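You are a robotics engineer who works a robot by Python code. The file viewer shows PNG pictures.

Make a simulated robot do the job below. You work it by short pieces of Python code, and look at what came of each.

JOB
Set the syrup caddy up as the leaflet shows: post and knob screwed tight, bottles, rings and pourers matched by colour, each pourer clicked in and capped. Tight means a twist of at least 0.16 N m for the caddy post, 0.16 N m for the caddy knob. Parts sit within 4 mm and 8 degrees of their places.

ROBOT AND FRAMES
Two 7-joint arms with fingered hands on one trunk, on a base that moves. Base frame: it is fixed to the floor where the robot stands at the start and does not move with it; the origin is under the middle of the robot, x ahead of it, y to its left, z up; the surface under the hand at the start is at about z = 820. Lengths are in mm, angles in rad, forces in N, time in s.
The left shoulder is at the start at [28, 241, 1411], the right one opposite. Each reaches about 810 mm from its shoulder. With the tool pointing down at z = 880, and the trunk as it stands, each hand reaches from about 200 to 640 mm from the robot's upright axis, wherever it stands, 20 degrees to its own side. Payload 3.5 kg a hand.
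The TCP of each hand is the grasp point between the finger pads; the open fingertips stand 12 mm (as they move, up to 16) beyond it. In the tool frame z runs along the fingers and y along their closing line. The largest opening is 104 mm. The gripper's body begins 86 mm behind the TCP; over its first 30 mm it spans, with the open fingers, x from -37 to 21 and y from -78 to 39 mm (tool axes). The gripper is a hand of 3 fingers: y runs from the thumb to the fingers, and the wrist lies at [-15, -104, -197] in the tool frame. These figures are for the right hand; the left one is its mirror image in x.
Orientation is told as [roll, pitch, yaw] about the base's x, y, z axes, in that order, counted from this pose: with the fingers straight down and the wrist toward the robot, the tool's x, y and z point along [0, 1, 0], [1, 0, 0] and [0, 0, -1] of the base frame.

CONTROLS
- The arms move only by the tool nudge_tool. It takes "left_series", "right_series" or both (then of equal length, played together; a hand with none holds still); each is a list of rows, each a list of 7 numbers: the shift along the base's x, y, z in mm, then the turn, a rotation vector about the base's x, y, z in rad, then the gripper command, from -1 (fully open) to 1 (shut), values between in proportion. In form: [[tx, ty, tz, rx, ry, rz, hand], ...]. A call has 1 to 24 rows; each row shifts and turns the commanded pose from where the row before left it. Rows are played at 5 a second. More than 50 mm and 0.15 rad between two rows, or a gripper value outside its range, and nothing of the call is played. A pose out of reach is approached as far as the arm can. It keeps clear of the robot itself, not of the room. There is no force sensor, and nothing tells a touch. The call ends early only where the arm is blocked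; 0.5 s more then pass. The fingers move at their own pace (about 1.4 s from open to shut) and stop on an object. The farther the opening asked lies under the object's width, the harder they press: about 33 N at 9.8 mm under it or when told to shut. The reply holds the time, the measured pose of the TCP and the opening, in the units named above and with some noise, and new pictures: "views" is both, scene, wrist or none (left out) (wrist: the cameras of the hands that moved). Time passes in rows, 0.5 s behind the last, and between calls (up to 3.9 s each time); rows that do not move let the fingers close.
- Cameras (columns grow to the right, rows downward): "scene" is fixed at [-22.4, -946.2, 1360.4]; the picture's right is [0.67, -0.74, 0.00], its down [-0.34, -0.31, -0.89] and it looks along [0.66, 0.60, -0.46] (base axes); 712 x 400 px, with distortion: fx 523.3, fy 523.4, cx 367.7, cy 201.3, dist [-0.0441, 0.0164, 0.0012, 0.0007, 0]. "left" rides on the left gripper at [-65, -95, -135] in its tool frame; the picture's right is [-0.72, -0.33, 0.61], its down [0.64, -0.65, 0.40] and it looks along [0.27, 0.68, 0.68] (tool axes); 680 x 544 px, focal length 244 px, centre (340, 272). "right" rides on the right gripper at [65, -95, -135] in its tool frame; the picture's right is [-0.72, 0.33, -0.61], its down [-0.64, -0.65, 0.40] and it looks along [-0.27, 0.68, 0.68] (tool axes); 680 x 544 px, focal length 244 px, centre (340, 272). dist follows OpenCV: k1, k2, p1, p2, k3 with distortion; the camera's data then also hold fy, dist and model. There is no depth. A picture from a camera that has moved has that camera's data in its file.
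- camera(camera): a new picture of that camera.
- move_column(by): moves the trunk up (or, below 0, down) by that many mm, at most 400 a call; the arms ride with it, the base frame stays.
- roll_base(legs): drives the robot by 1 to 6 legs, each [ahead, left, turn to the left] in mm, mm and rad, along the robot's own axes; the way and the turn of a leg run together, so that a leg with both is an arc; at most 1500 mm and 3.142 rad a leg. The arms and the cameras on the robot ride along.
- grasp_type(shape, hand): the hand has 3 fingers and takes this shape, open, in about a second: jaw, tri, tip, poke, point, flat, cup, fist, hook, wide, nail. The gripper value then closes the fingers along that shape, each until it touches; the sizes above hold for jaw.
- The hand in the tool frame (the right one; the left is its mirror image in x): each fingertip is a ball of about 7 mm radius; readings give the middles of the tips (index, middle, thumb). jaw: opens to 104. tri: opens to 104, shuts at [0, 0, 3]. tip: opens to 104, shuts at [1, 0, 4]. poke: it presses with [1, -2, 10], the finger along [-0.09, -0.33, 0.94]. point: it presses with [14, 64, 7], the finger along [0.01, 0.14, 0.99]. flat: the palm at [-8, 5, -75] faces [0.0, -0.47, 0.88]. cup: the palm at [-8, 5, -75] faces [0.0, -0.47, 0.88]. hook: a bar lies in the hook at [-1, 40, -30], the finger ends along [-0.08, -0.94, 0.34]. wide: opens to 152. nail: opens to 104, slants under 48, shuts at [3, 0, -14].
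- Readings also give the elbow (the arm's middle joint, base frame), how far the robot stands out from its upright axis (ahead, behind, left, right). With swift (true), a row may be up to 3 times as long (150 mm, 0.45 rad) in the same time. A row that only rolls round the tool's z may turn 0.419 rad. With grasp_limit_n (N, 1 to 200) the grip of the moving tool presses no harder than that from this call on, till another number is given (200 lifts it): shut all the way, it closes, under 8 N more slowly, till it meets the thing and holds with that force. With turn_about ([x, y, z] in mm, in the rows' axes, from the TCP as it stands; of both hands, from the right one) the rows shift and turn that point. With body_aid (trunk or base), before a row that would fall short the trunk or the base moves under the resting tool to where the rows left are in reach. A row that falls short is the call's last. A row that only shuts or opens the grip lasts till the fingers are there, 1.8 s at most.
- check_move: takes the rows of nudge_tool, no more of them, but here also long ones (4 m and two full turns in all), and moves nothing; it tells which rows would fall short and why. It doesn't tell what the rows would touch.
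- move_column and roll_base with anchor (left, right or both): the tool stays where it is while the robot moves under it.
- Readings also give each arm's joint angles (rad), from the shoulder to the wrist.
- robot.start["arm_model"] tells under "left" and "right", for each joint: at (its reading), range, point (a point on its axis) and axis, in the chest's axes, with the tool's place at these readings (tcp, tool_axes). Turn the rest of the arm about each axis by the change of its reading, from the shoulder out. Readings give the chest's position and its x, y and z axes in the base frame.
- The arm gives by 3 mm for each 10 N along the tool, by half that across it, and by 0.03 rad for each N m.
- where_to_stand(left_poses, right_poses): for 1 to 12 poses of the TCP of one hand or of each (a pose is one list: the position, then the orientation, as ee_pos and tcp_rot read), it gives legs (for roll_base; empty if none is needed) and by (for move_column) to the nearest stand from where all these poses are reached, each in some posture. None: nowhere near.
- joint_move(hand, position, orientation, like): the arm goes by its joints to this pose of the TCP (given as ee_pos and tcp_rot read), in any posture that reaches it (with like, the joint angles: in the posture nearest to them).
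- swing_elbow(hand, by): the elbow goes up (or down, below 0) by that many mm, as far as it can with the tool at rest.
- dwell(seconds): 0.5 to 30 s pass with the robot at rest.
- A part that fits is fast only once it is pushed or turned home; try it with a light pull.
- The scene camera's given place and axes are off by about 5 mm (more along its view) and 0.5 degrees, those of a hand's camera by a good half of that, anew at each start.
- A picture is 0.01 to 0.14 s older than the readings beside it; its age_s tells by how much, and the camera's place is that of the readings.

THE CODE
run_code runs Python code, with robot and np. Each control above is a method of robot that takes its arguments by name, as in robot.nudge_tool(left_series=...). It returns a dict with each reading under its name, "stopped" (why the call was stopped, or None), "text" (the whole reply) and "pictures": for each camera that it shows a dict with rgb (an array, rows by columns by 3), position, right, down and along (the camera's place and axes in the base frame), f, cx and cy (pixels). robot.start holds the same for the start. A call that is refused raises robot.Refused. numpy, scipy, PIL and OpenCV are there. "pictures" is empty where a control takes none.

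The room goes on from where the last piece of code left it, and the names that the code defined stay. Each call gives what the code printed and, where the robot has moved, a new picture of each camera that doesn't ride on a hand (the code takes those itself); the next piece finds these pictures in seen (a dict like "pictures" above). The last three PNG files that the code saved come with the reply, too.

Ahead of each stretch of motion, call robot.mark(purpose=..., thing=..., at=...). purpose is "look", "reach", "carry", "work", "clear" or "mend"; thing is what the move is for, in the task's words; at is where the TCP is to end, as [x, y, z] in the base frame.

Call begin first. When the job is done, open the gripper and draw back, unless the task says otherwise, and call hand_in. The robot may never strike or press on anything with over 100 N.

Request:
begin()

```text
The code runs in /workdir/runs/start0.
time: 0.0
left_ee_pos: [471.9, -19.3, 1230.9]
left_tcp_rot: [0.0, -0.003, 0.0]
left_grip_width: 103.7
left_shape: jaw
left_fingertips: [[-6.0, 58.8, 3.4], [11.2, 58.8, 3.8], [0.3, -59.1, 1.9]]
left_joint angles: [0.899, -0.15, -0.723, 1.735, 0.047, -2.009, 0.754]
left_elbow: [269.6, 174.7, 1240.8]
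right_ee_pos: [326.1, -464.5, 1115.1]
right_tcp_rot: [0.001, 0.001, 0.001]
right_grip_width: 103.5
right_shape: jaw
right_fingertips: [[6.9, 56.9, 2.9], [-10.9, 59.9, 4.0], [-0.5, -58.5, 2.5]]
right_joint angles: [0.038, 2.025, -0.798, 2.164, 0.365, -0.246, 1.529]
right_elbow: [45.8, -521.3, 1527.0]
trunk travel left (down, up): [-506.0, 248.0]
robot x, y, heading: [0.1, -0.2, -0.002]
stands out: [548.0, 240.0, 301.0, 587.0]
chest position: [7.3, 0.1, 1411.3]
chest axes: [[0.9998, 0.0, -0.0212], [0.0, 1.0, 0.0], [0.0212, 0.0, 0.9998]]
at 0 s; pictures: scene
```

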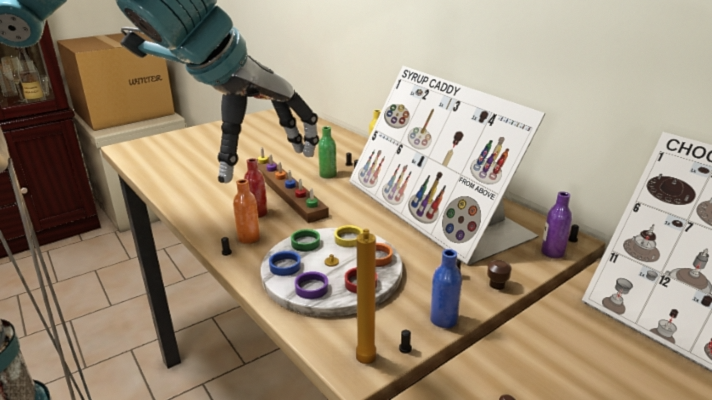

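```python
from PIL import Image
import cv2
print(robot.start.keys())
print(robot.start['text'])
P={}
for c in ['scene','left','right']:
    r=robot.camera(camera=c)
    p=r['pictures'][c]; P[c]=p
    print(c,{k:v for k,v in p.items() if k!='rgb'})
    Image.fromarray(p['rgb']).resize((p['rgb'].shape[1]*2,p['rgb'].shape[0]*2),Image.LANCZOS).save(f'{c}0.png')
print(robot.start['arm_model'])
```

```text
dict_keys(['stopped', 'text', 'time', 'left_ee_pos', 'left_tcp_rot', 'left_grip_width', 'left_shape', 'left_fingertips', 'left_joint angles', 'left_elbow', 'right_ee_pos', 'right_tcp_rot', 'right_grip_width', 'right_shape', 'right_fingertips', 'right_joint angles', 'right_elbow', 'trunk travel left (down, up)', 'robot x, y, heading', 'stands out', 'chest position', 'chest axes', 'pictures', 'arm_model'])
time: 0.0
left_ee_pos: [471.9, -19.3, 1230.9]
left_tcp_rot: [0.0, -0.003, 0.0]
left_grip_width: 103.7
left_shape: jaw
left_fingertips: [[-6.0, 58.8, 3.4], [11.2, 58.8, 3.8], [0.3, -59.1, 1.9]]
left_joint angles: [0.899, -0.15, -0.723, 1.735, 0.047, -2.009, 0.754]
left_elbow: [269.6, 174.7, 1240.8]
right_ee_pos: [326.1, -464.5, 1115.1]
right_tcp_rot: [0.001, 0.001, 0.001]
right_grip_width: 103.5
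right_shape: jaw
right_fingertips: [[6.9, 56.9, 2.9], [-10.9, 59.9, 4.0], [-0.5, -58.5, 2.5]]
right_joint angles: [0.038, 2.025, -0.798, 2.164, 0.365, -0.246, 1.529]
right_elbow: [45.8, -521.3, 1527.0]
trunk travel left (down, up): [-506.0, 248.0]
robot x, y, heading: [0.1, -0.2, -0.002]
stands out: [548.0, 240.0, 301.0, 587.0]
chest position: [7.3, 0.1, 1411.3]
chest axes: [[0.9998, 0.0, -0.0212], [0.0, 1.0, 0.0], [0.0212, 0.0, 0.9998]]
scene {'position': array([ -22.4, -946.2, 1360.4]), 'right': array([ 0.6721, -0.7404,  0.    ]), 'down': array([-0.3409, -0.3094, -0.8877]), 'along': array([ 0.6573,  0.5967, -0.4604]), 'f': 523.3, 'cx': 367.7, 'cy': 201.3, 'fy': 523.4, 'dist': array([-0.0441,  0.0164,  0.0012,  0.0007,  0.    ]), 'model': 'radial', 'age_s': 0.031}
left {'position': array([ 377.9,  -82.8, 1367.3]), 'right': array([-0.3274, -0.7186, -0.6136]), 'down': array([-0.6533,  0.6413, -0.4025]), 'along': array([ 0.6827,  0.2691, -0.6793]), 'f': 243.5, 'cx': 340.0, 'cy': 272.0, 'age_s': 0.024}
right {'position': array([ 230.6, -399. , 1248.6]), 'right': array([ 0.327 , -0.7193,  0.613 ]), 'down': array([-0.6527, -0.6409, -0.4039]), 'along': array([ 0.6834, -0.268 , -0.6791]), 'f': 243.5, 'cx': 340.0, 'cy': 272.0, 'age_s': 0.046}
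{'left': {'at': [0.89937, -0.1508, -0.72187, 1.73573, 0.04677, -2.00887, 0.75363], 'range': [[-1.15192, 2.96706], [-0.40143, 2.56563], [-2.56563, 2.56563], [0.03491, 2.51327], [-2.86234, 2.86234], [-2.00713, 2.00713], [-3.00197, 3.00197]], 'point': [[20.0, 173.5, 0.0], [20.0, 240.5, 0.0], [90.0, 226.9, -55.6], [264.6, 176.5, -166.8], [311.3, 113.9, -115.1], [359.9, -3.4, 25.2], [394.0, -3.4, -18.0]], 'axis': [[0.0, -1.0, 0.0], [0.6221, 0.0, 0.7829], [-0.7741, 0.1502, 0.6151], [-0.4993, -0.7421, -0.4472], [-0.257, 0.6197, -0.7415], [-0.5375, -0.7293, -0.4233], [-0.6183, -0.0004, 0.7859]], 'slides': [False, False, False, False, False, False, False], 'tcp': [468.5, -18.4, -169.8], 'tool_axes': [[-0.0004, 1.0, 0.0002], [0.9998, 0.0004, 0.0208], [0.0208, 0.0002, -0.9998]]}, 'right': {'at': [0.03752, 2.02423, -0.79674, 2.16491, 0.36408, -0.24662, 1.52926], 'range': [[-1.15192, 2.96706], [-0.40143, 2.56563], [-2.56563, 2.56563], [0.03491, 2.51327], [-2.86234, 2.86234], [-2.00713, 2.00713], [-3.00197, 3.00197]], 'point': [[20.0, -173.5, 0.0], [20.0, -240.5, 0.0], [18.5, -321.9, 39.6], [35.8, -520.6, 114.3], [101.2, -525.4, 47.5], [216.3, -479.3, -95.5], [250.3, -479.3, -138.7]], 'axis': [[0.0, -1.0, 0.0], [-0.9993, 0.0, -0.0375], [-0.0164, -0.8989, 0.4377], [0.691, 0.3062, 0.6548], [0.608, 0.2436, -0.7556], [0.7849, -0.0416, 0.6182], [0.6187, -0.0002, -0.7856]], 'slides': [False, False, False, False, False, False, False], 'tcp': [324.9, -464.2, -290.5], 'tool_axes': [[0.0002, 1.0, -0.0002], [0.9998, -0.0002, 0.0213], [0.0213, -0.0002, -0.9998]]}}
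at 0 s; pictures: scene0.png, left0.png, right0.png
```

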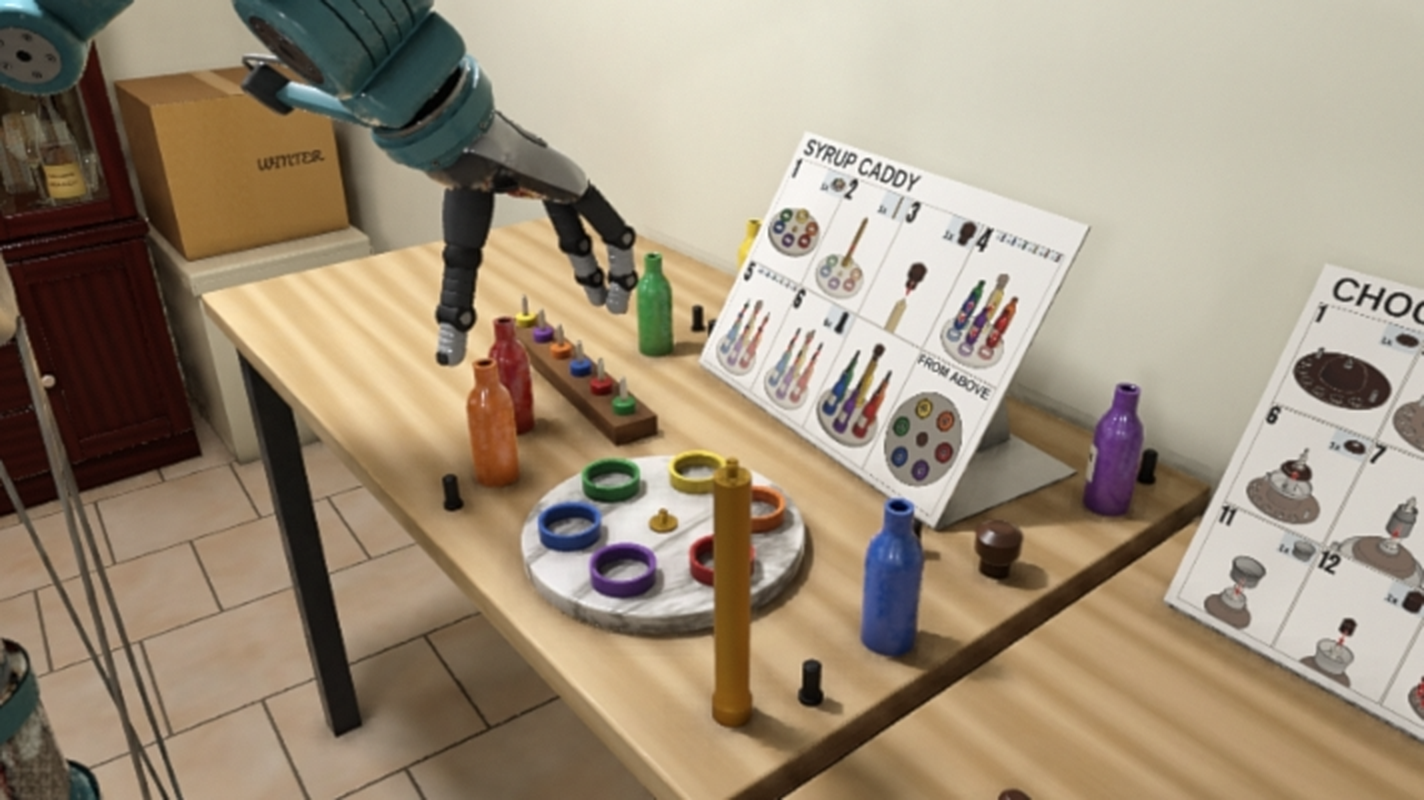

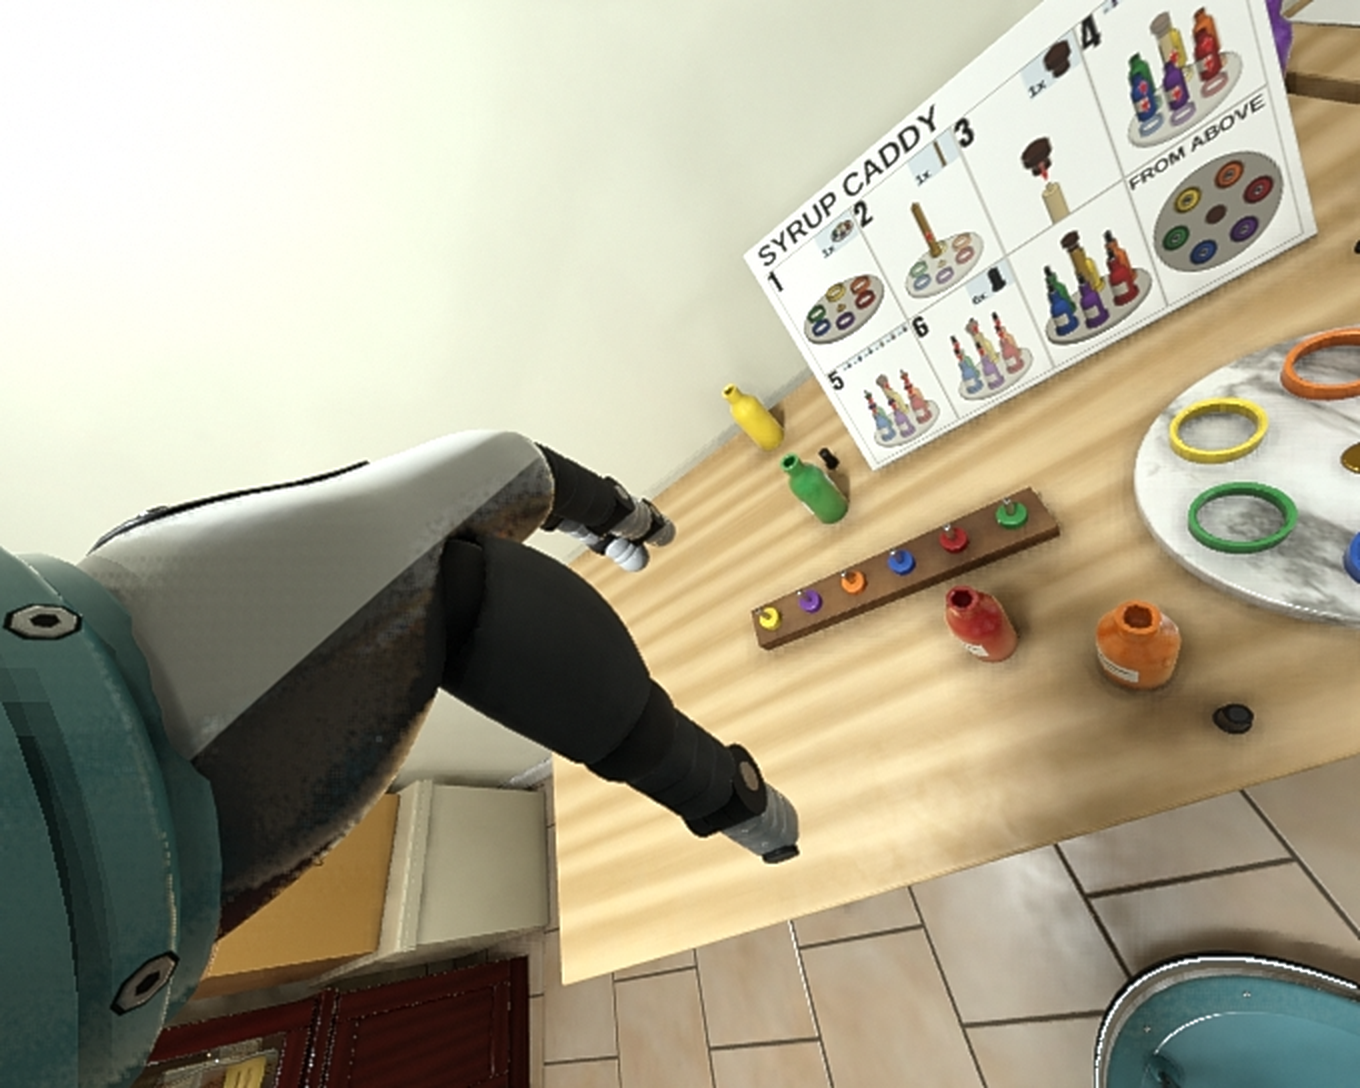

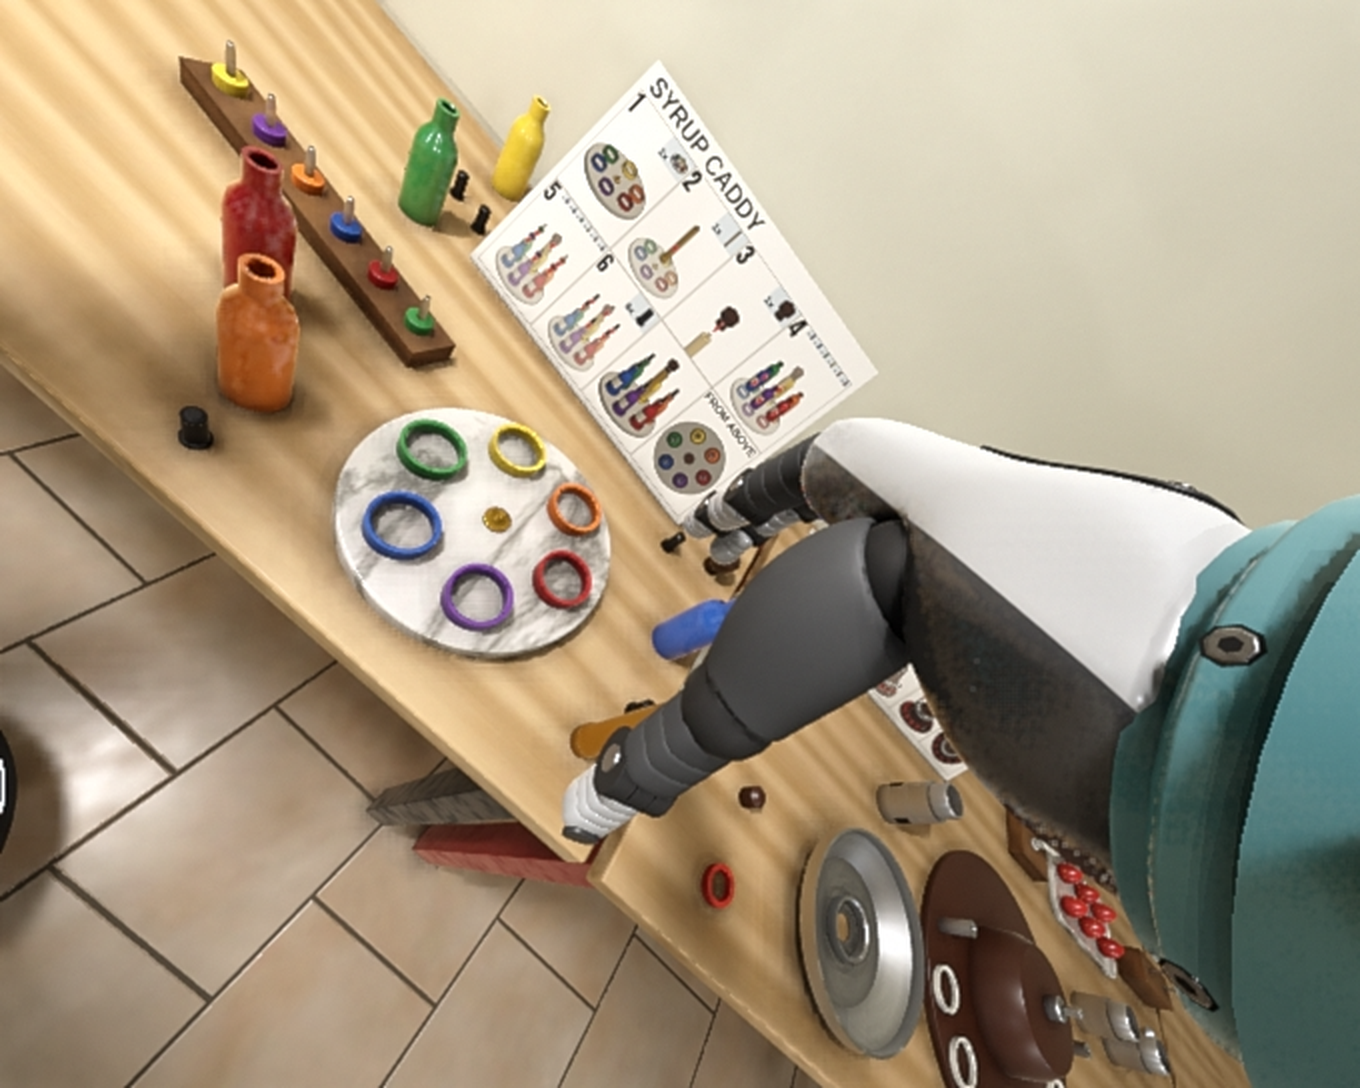

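```python
def grab(c,n=1):
    acc=None
    for i in range(n):
        p=robot.camera(camera=c)['pictures'][c]
        a=p['rgb'].astype(np.float32)
        acc=a if acc is None else acc+a
    p=dict(p); p['rgb']=np.clip(acc/n+0.5,0,255).astype(np.uint8)
    return p
def ray(p,u,v):
    if 'dist' in p:
        K=np.array([[p['f'],0,p['cx']],[0,p['fy'],p['cy']],[0,0,1]])
        x,y=cv2.undistortPoints(np.array([[[u,v]]],float),K,np.array(p['dist']))[0,0]
    else:
        x,y=(u-p['cx'])/p['f'],(v-p['cy'])/p['f']
    d=np.array(p['along'])+x*np.array(p['right'])+y*np.array(p['down'])
    return np.array(p['position'],float),d/np.linalg.norm(d)
def proj(p,X):
    X=np.atleast_2d(np.array(X,float))-np.array(p['position'])
    c=np.stack([X@p['right'],X@p['down'],X@p['along']],1)
    x=c[:,0]/c[:,2];y=c[:,1]/c[:,2]
    if 'dist' in p:
        k1,k2,p1,p2,k3=p['dist'];r2=x*x+y*y
        f=1+k1*r2+k2*r2**2+k3*r2**3
        x,y=x*f+2*p1*x*y+p2*(r2+2*x*x),y*f+p1*(r2+2*y*y)+2*p2*x*y
        return np.stack([x*p['f']+p['cx'],y*p['fy']+p['cy']],1)
    return np.stack([x*p['f']+p['cx'],y*p['f']+p['cy']],1)
def onz(p,u,v,z):
    o,d=ray(p,u,v); return o+d*(z-o[2])/d[2]
def tri(obs):
    A=np.zeros((3,3));b=np.zeros(3)
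    rs=[ray(*o) for o in obs]
    for o,d in rs:
        M=np.eye(3)-np.outer(d,d);A+=M;b+=M@o
    X=np.linalg.solve(A,b)
    return X,[float(np.linalg.norm(np.cross(X-o,d))) for o,d in rs]
def crop(p,box,s,name,grid=10):
    from PIL import ImageDraw
    x0,y0,x1,y1=box
    im=Image.fromarray(p['rgb']).crop(box).resize(((x1-x0)*s,(y1-y0)*s),Image.BICUBIC)
    if grid:
        d=ImageDraw.Draw(im)
        for x in range((x0//grid+1)*grid,x1,grid):
            X=(x-x0+0.5)*s; d.line([X,0,X,6],fill=(255,0,0)); 
            if (x//grid)%2==0: d.text((X-8,7),str(x),fill=(255,0,0))
        for y in range((y0//grid+1)*grid,y1,grid):
            Y=(y-y0+0.5)*s; d.line([0,Y,6,Y],fill=(255,0,0)); d.text((8,Y-5),str(y),fill=(255,0,0))
    if name: im.save(name)
    return im
P={c:grab(c,8) for c in ['scene','left','right']}
P0=dict(P)
def rect(p,quad,W,H,name):
    M=cv2.getPerspectiveTransform(np.float32([[0,0],[W,0],[W,H],[0,H]]),np.float32(quad))
    im=cv2.warpPerspective(p['rgb'],M,(W,H),flags=cv2.INTER_CUBIC|cv2.WARP_INVERSE_MAP)
    Image.fromarray(im).save(name)
rect(P['scene'],[[403,66],[545,112],[468,263],[350,181]],1400,1000,'a.png')
rect(P['left'],[[371,128],[608,-50],[659,117],[437,235]],1400,1000,'b.png')
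rect(P['right'],[[329,30],[439,187],[344,265],[235,128]],1400,1000,'c.png')
```

```text
at 0 s; pictures: a.png, b.png, c.png
```

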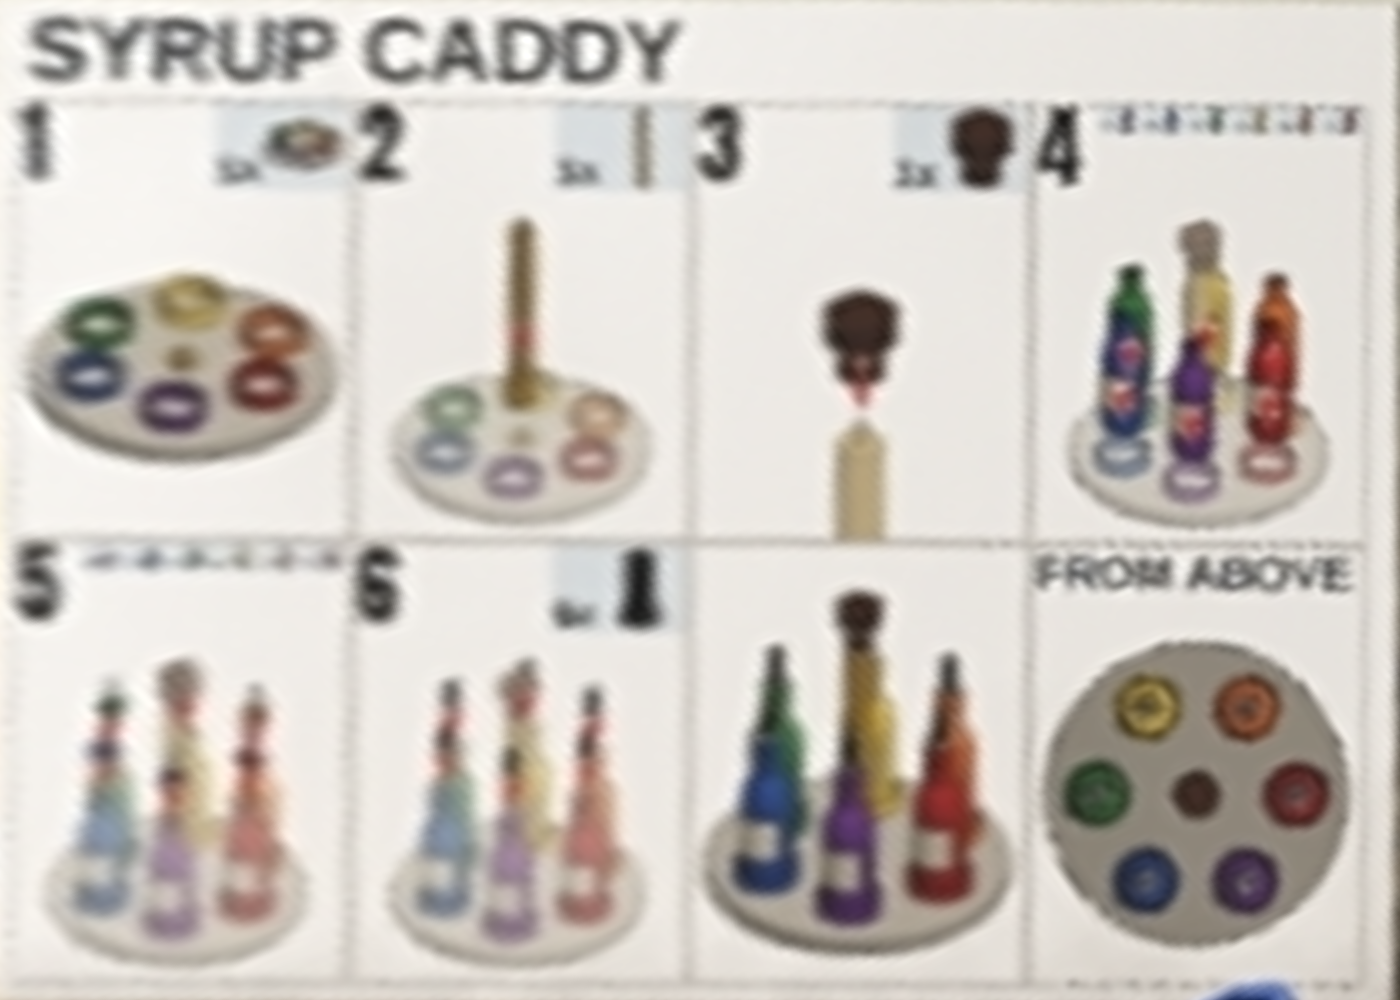

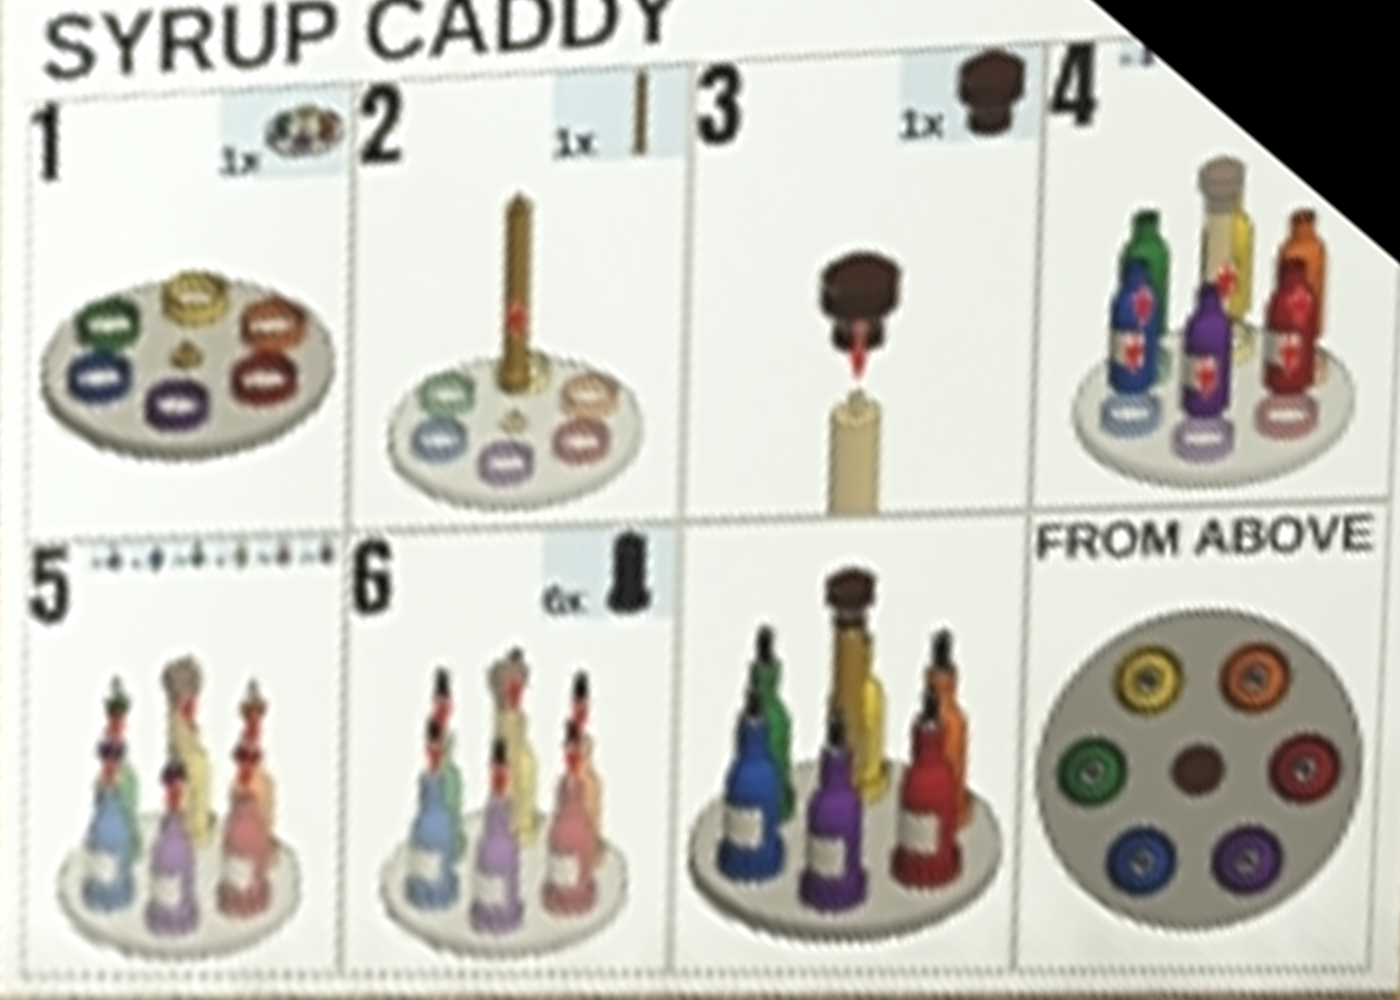

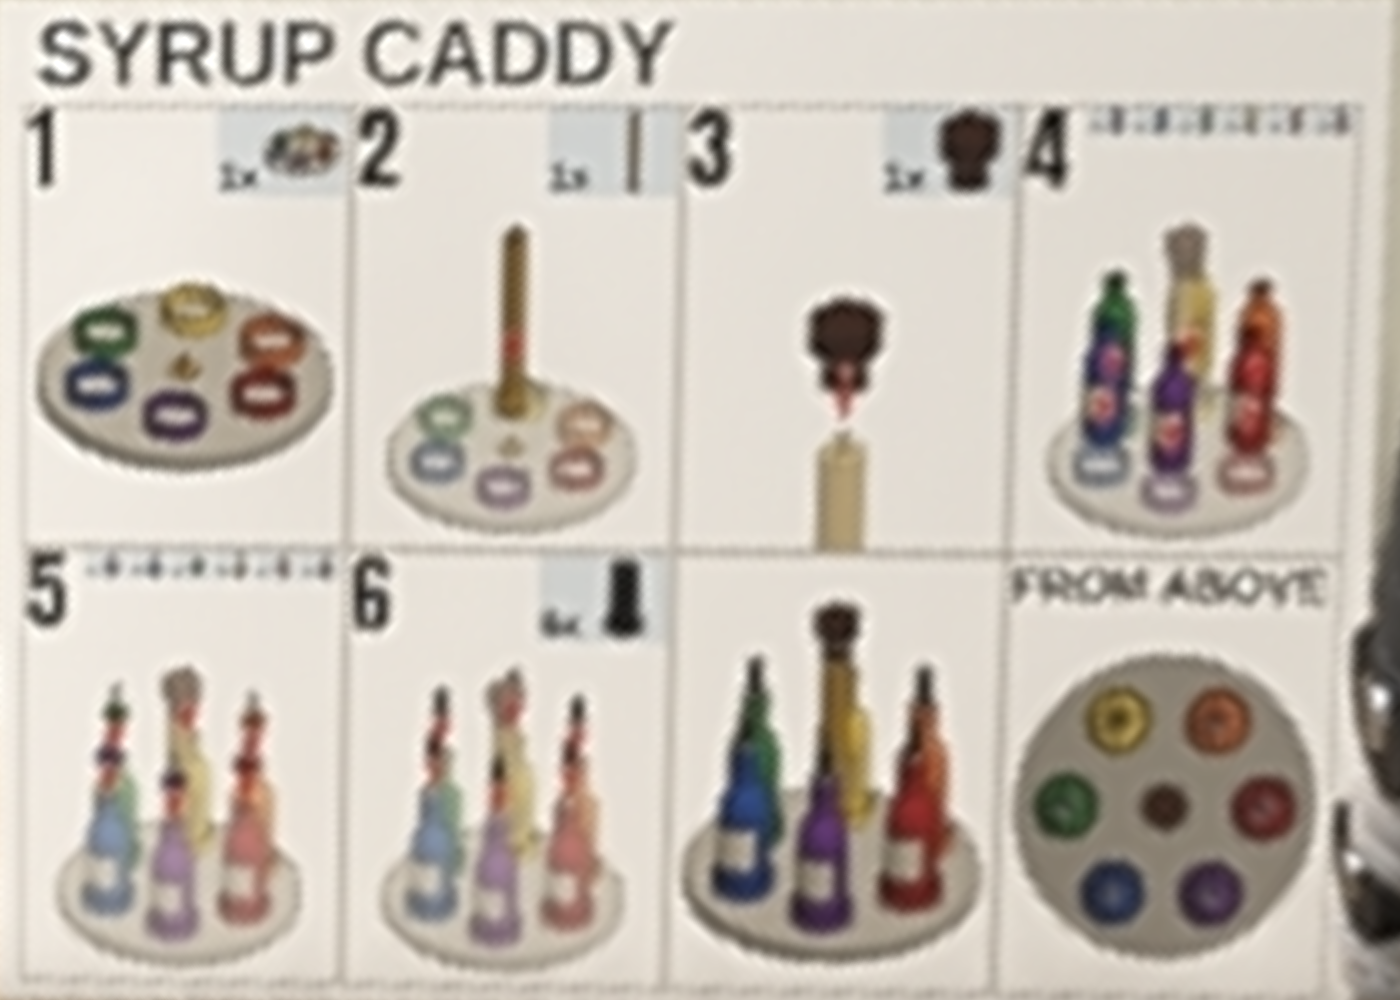

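```python
crop(P['scene'],(240,210,470,380),6,'a.png')
crop(P['scene'],(200,100,400,270),7,'b.png')
crop(P['scene'],(420,170,620,340),7,'c.png')
```

```text
at 0 s; pictures: a.png, b.png, c.png
```

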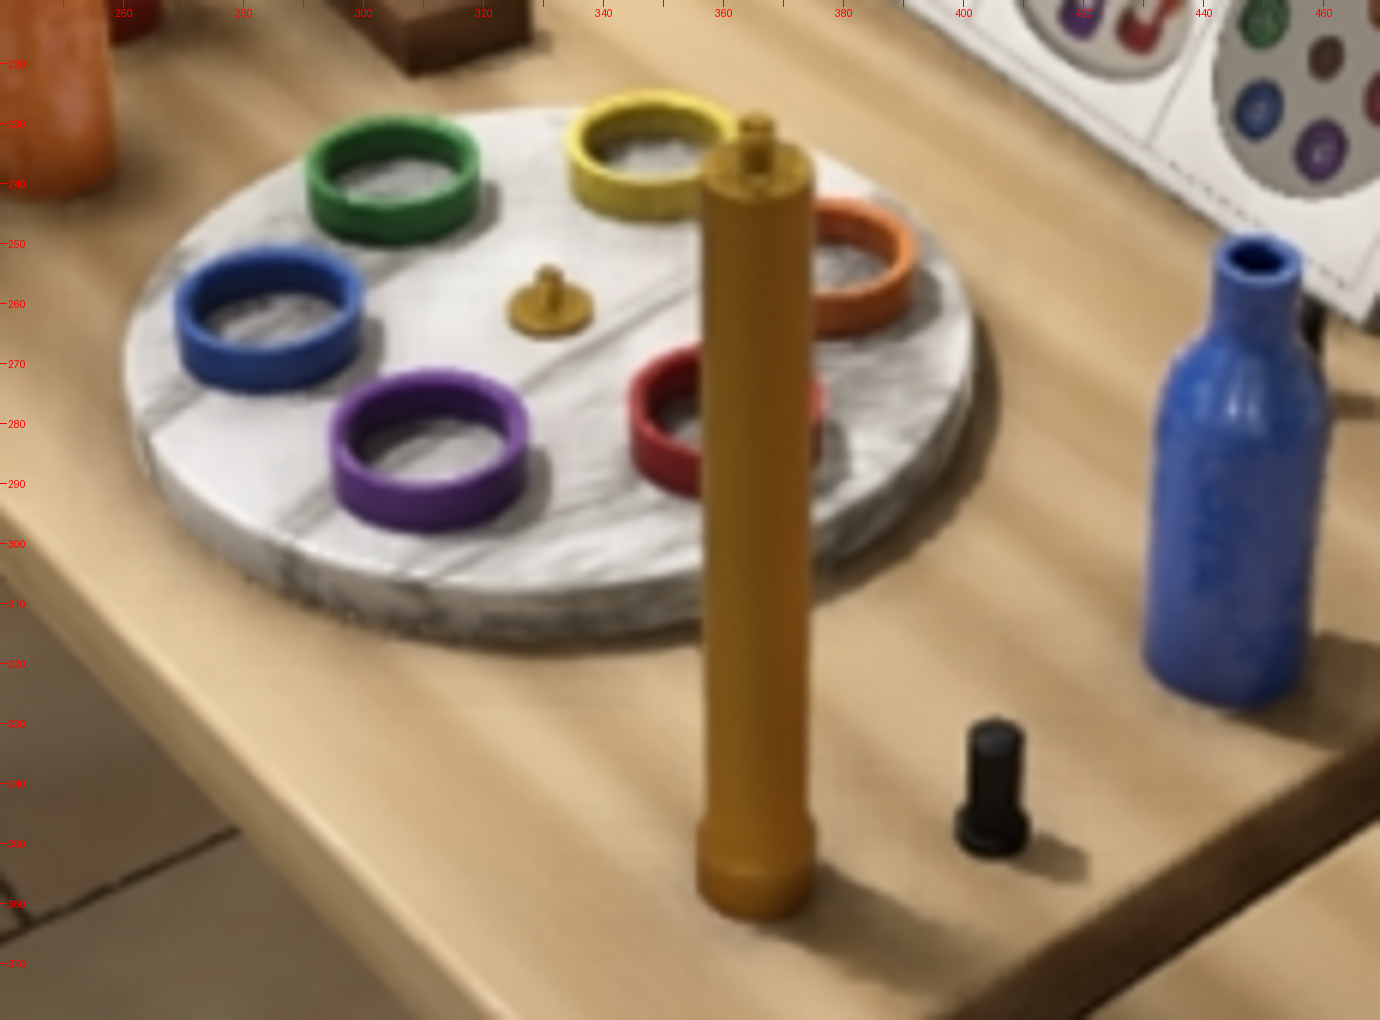

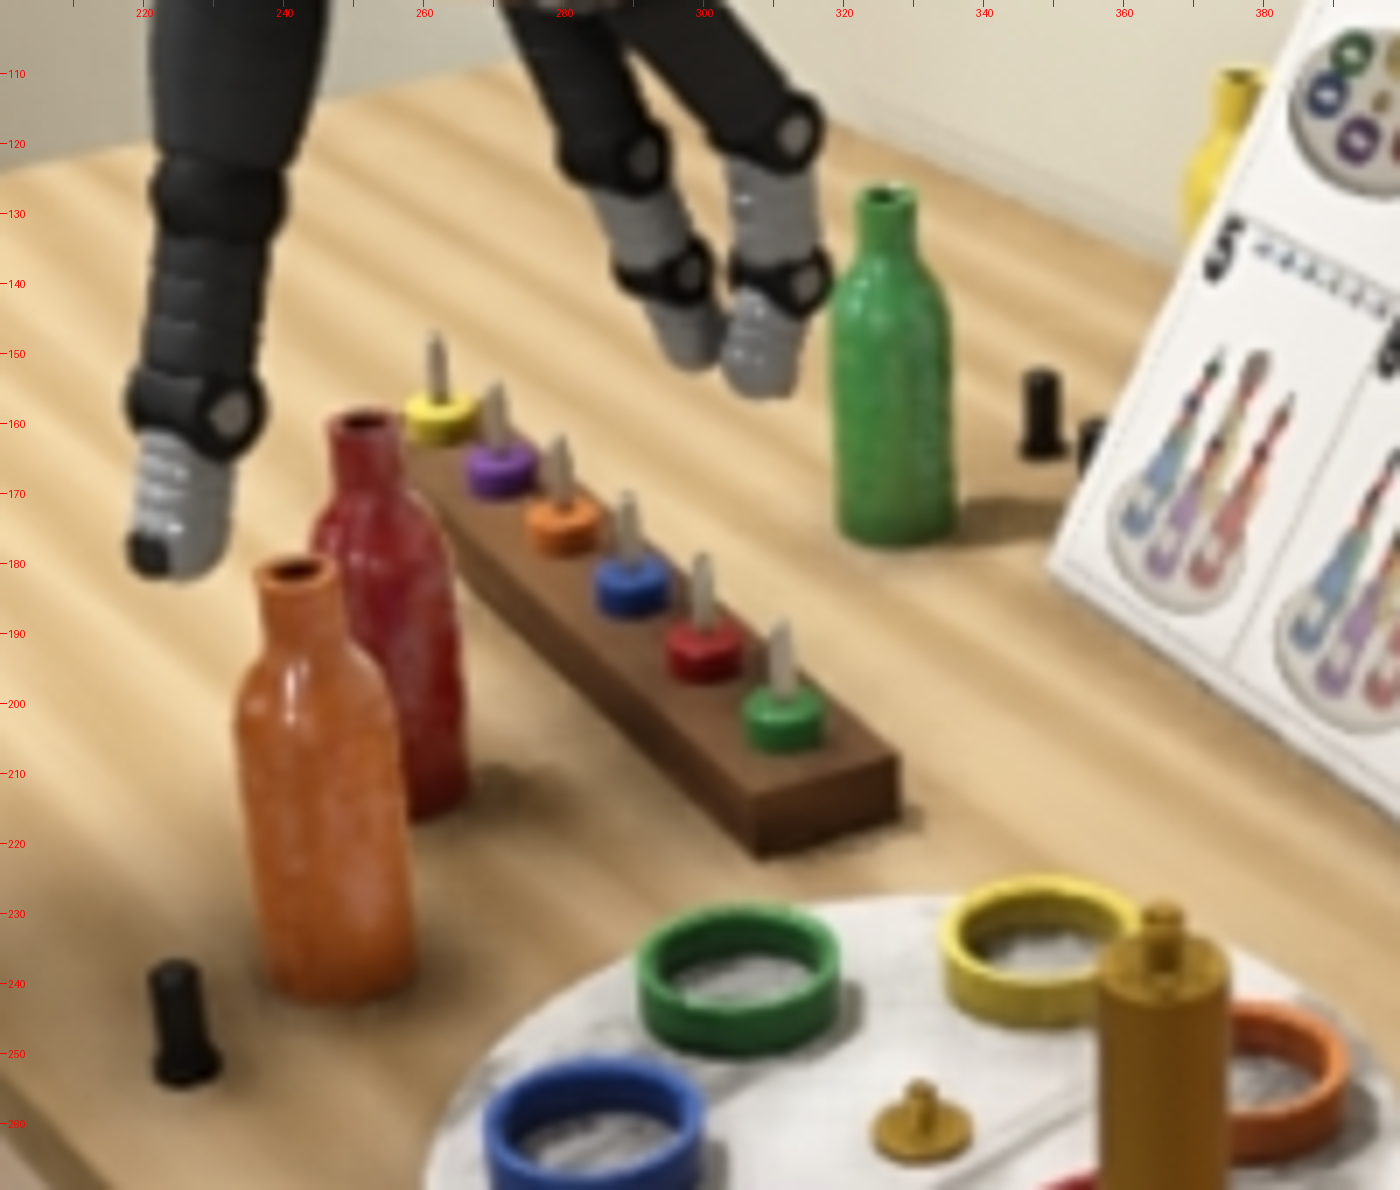

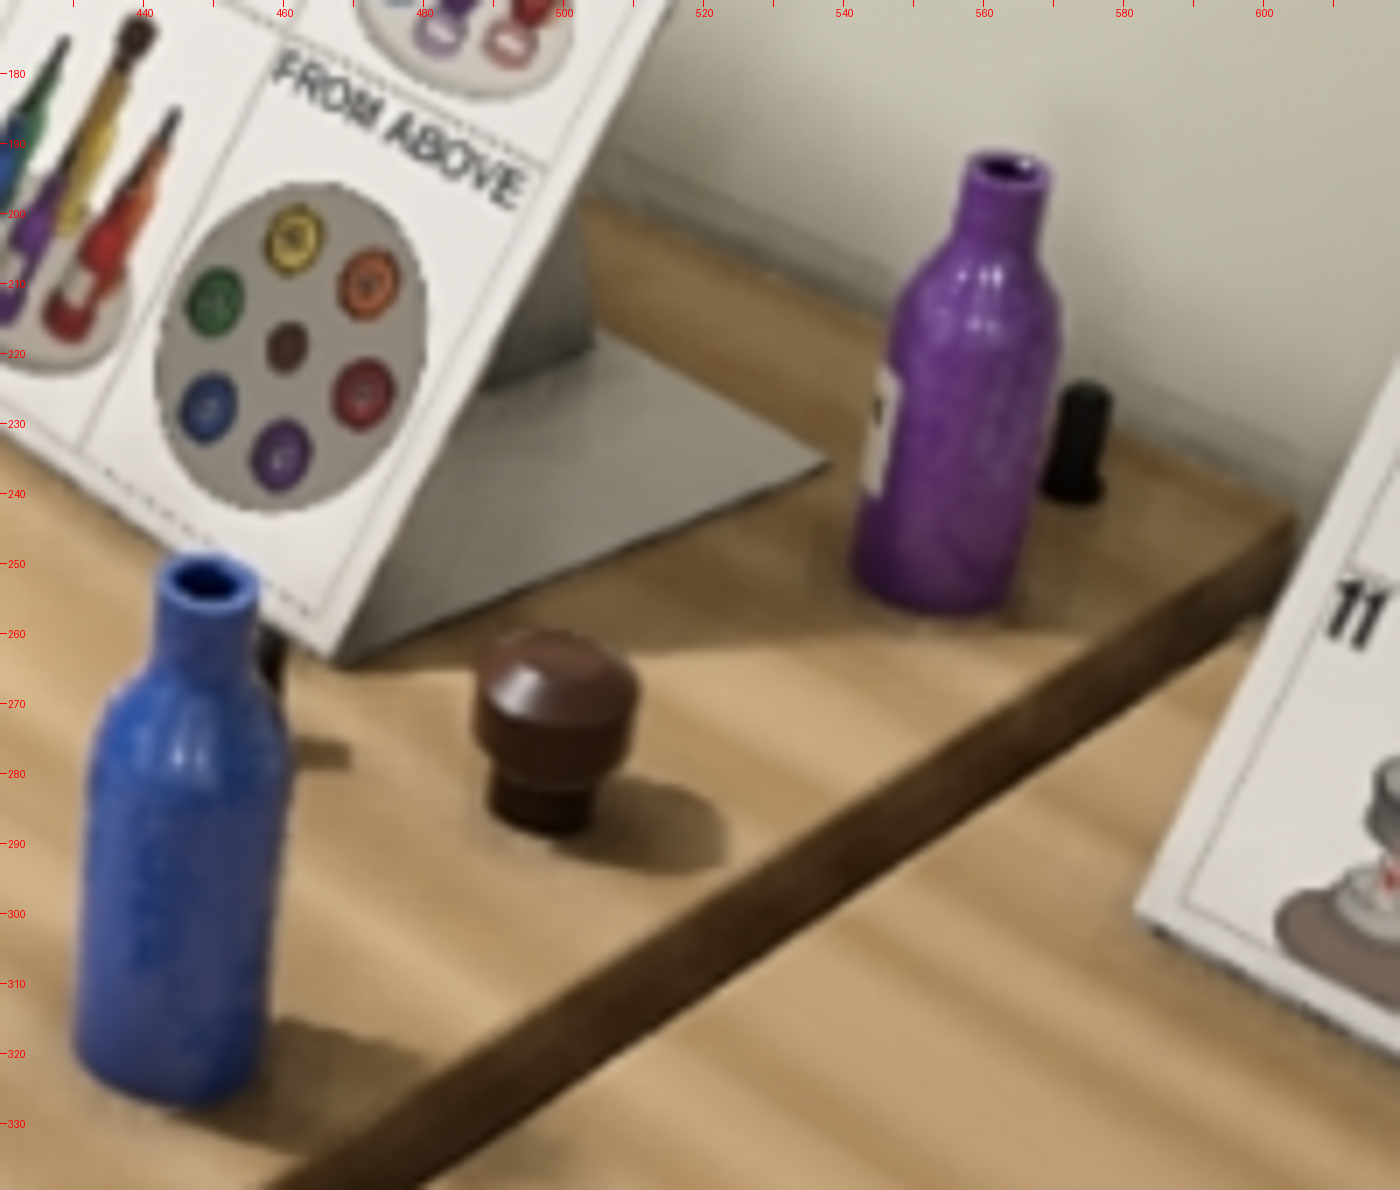

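```python
crop(P['right'],(70,10,290,240),5,'a.png')
crop(P['right'],(150,190,400,420),5,'b.png')
crop(P['left'],(350,150,680,380),4,'c.png')
```

```text
at 0 s; pictures: a.png, b.png, c.png
```

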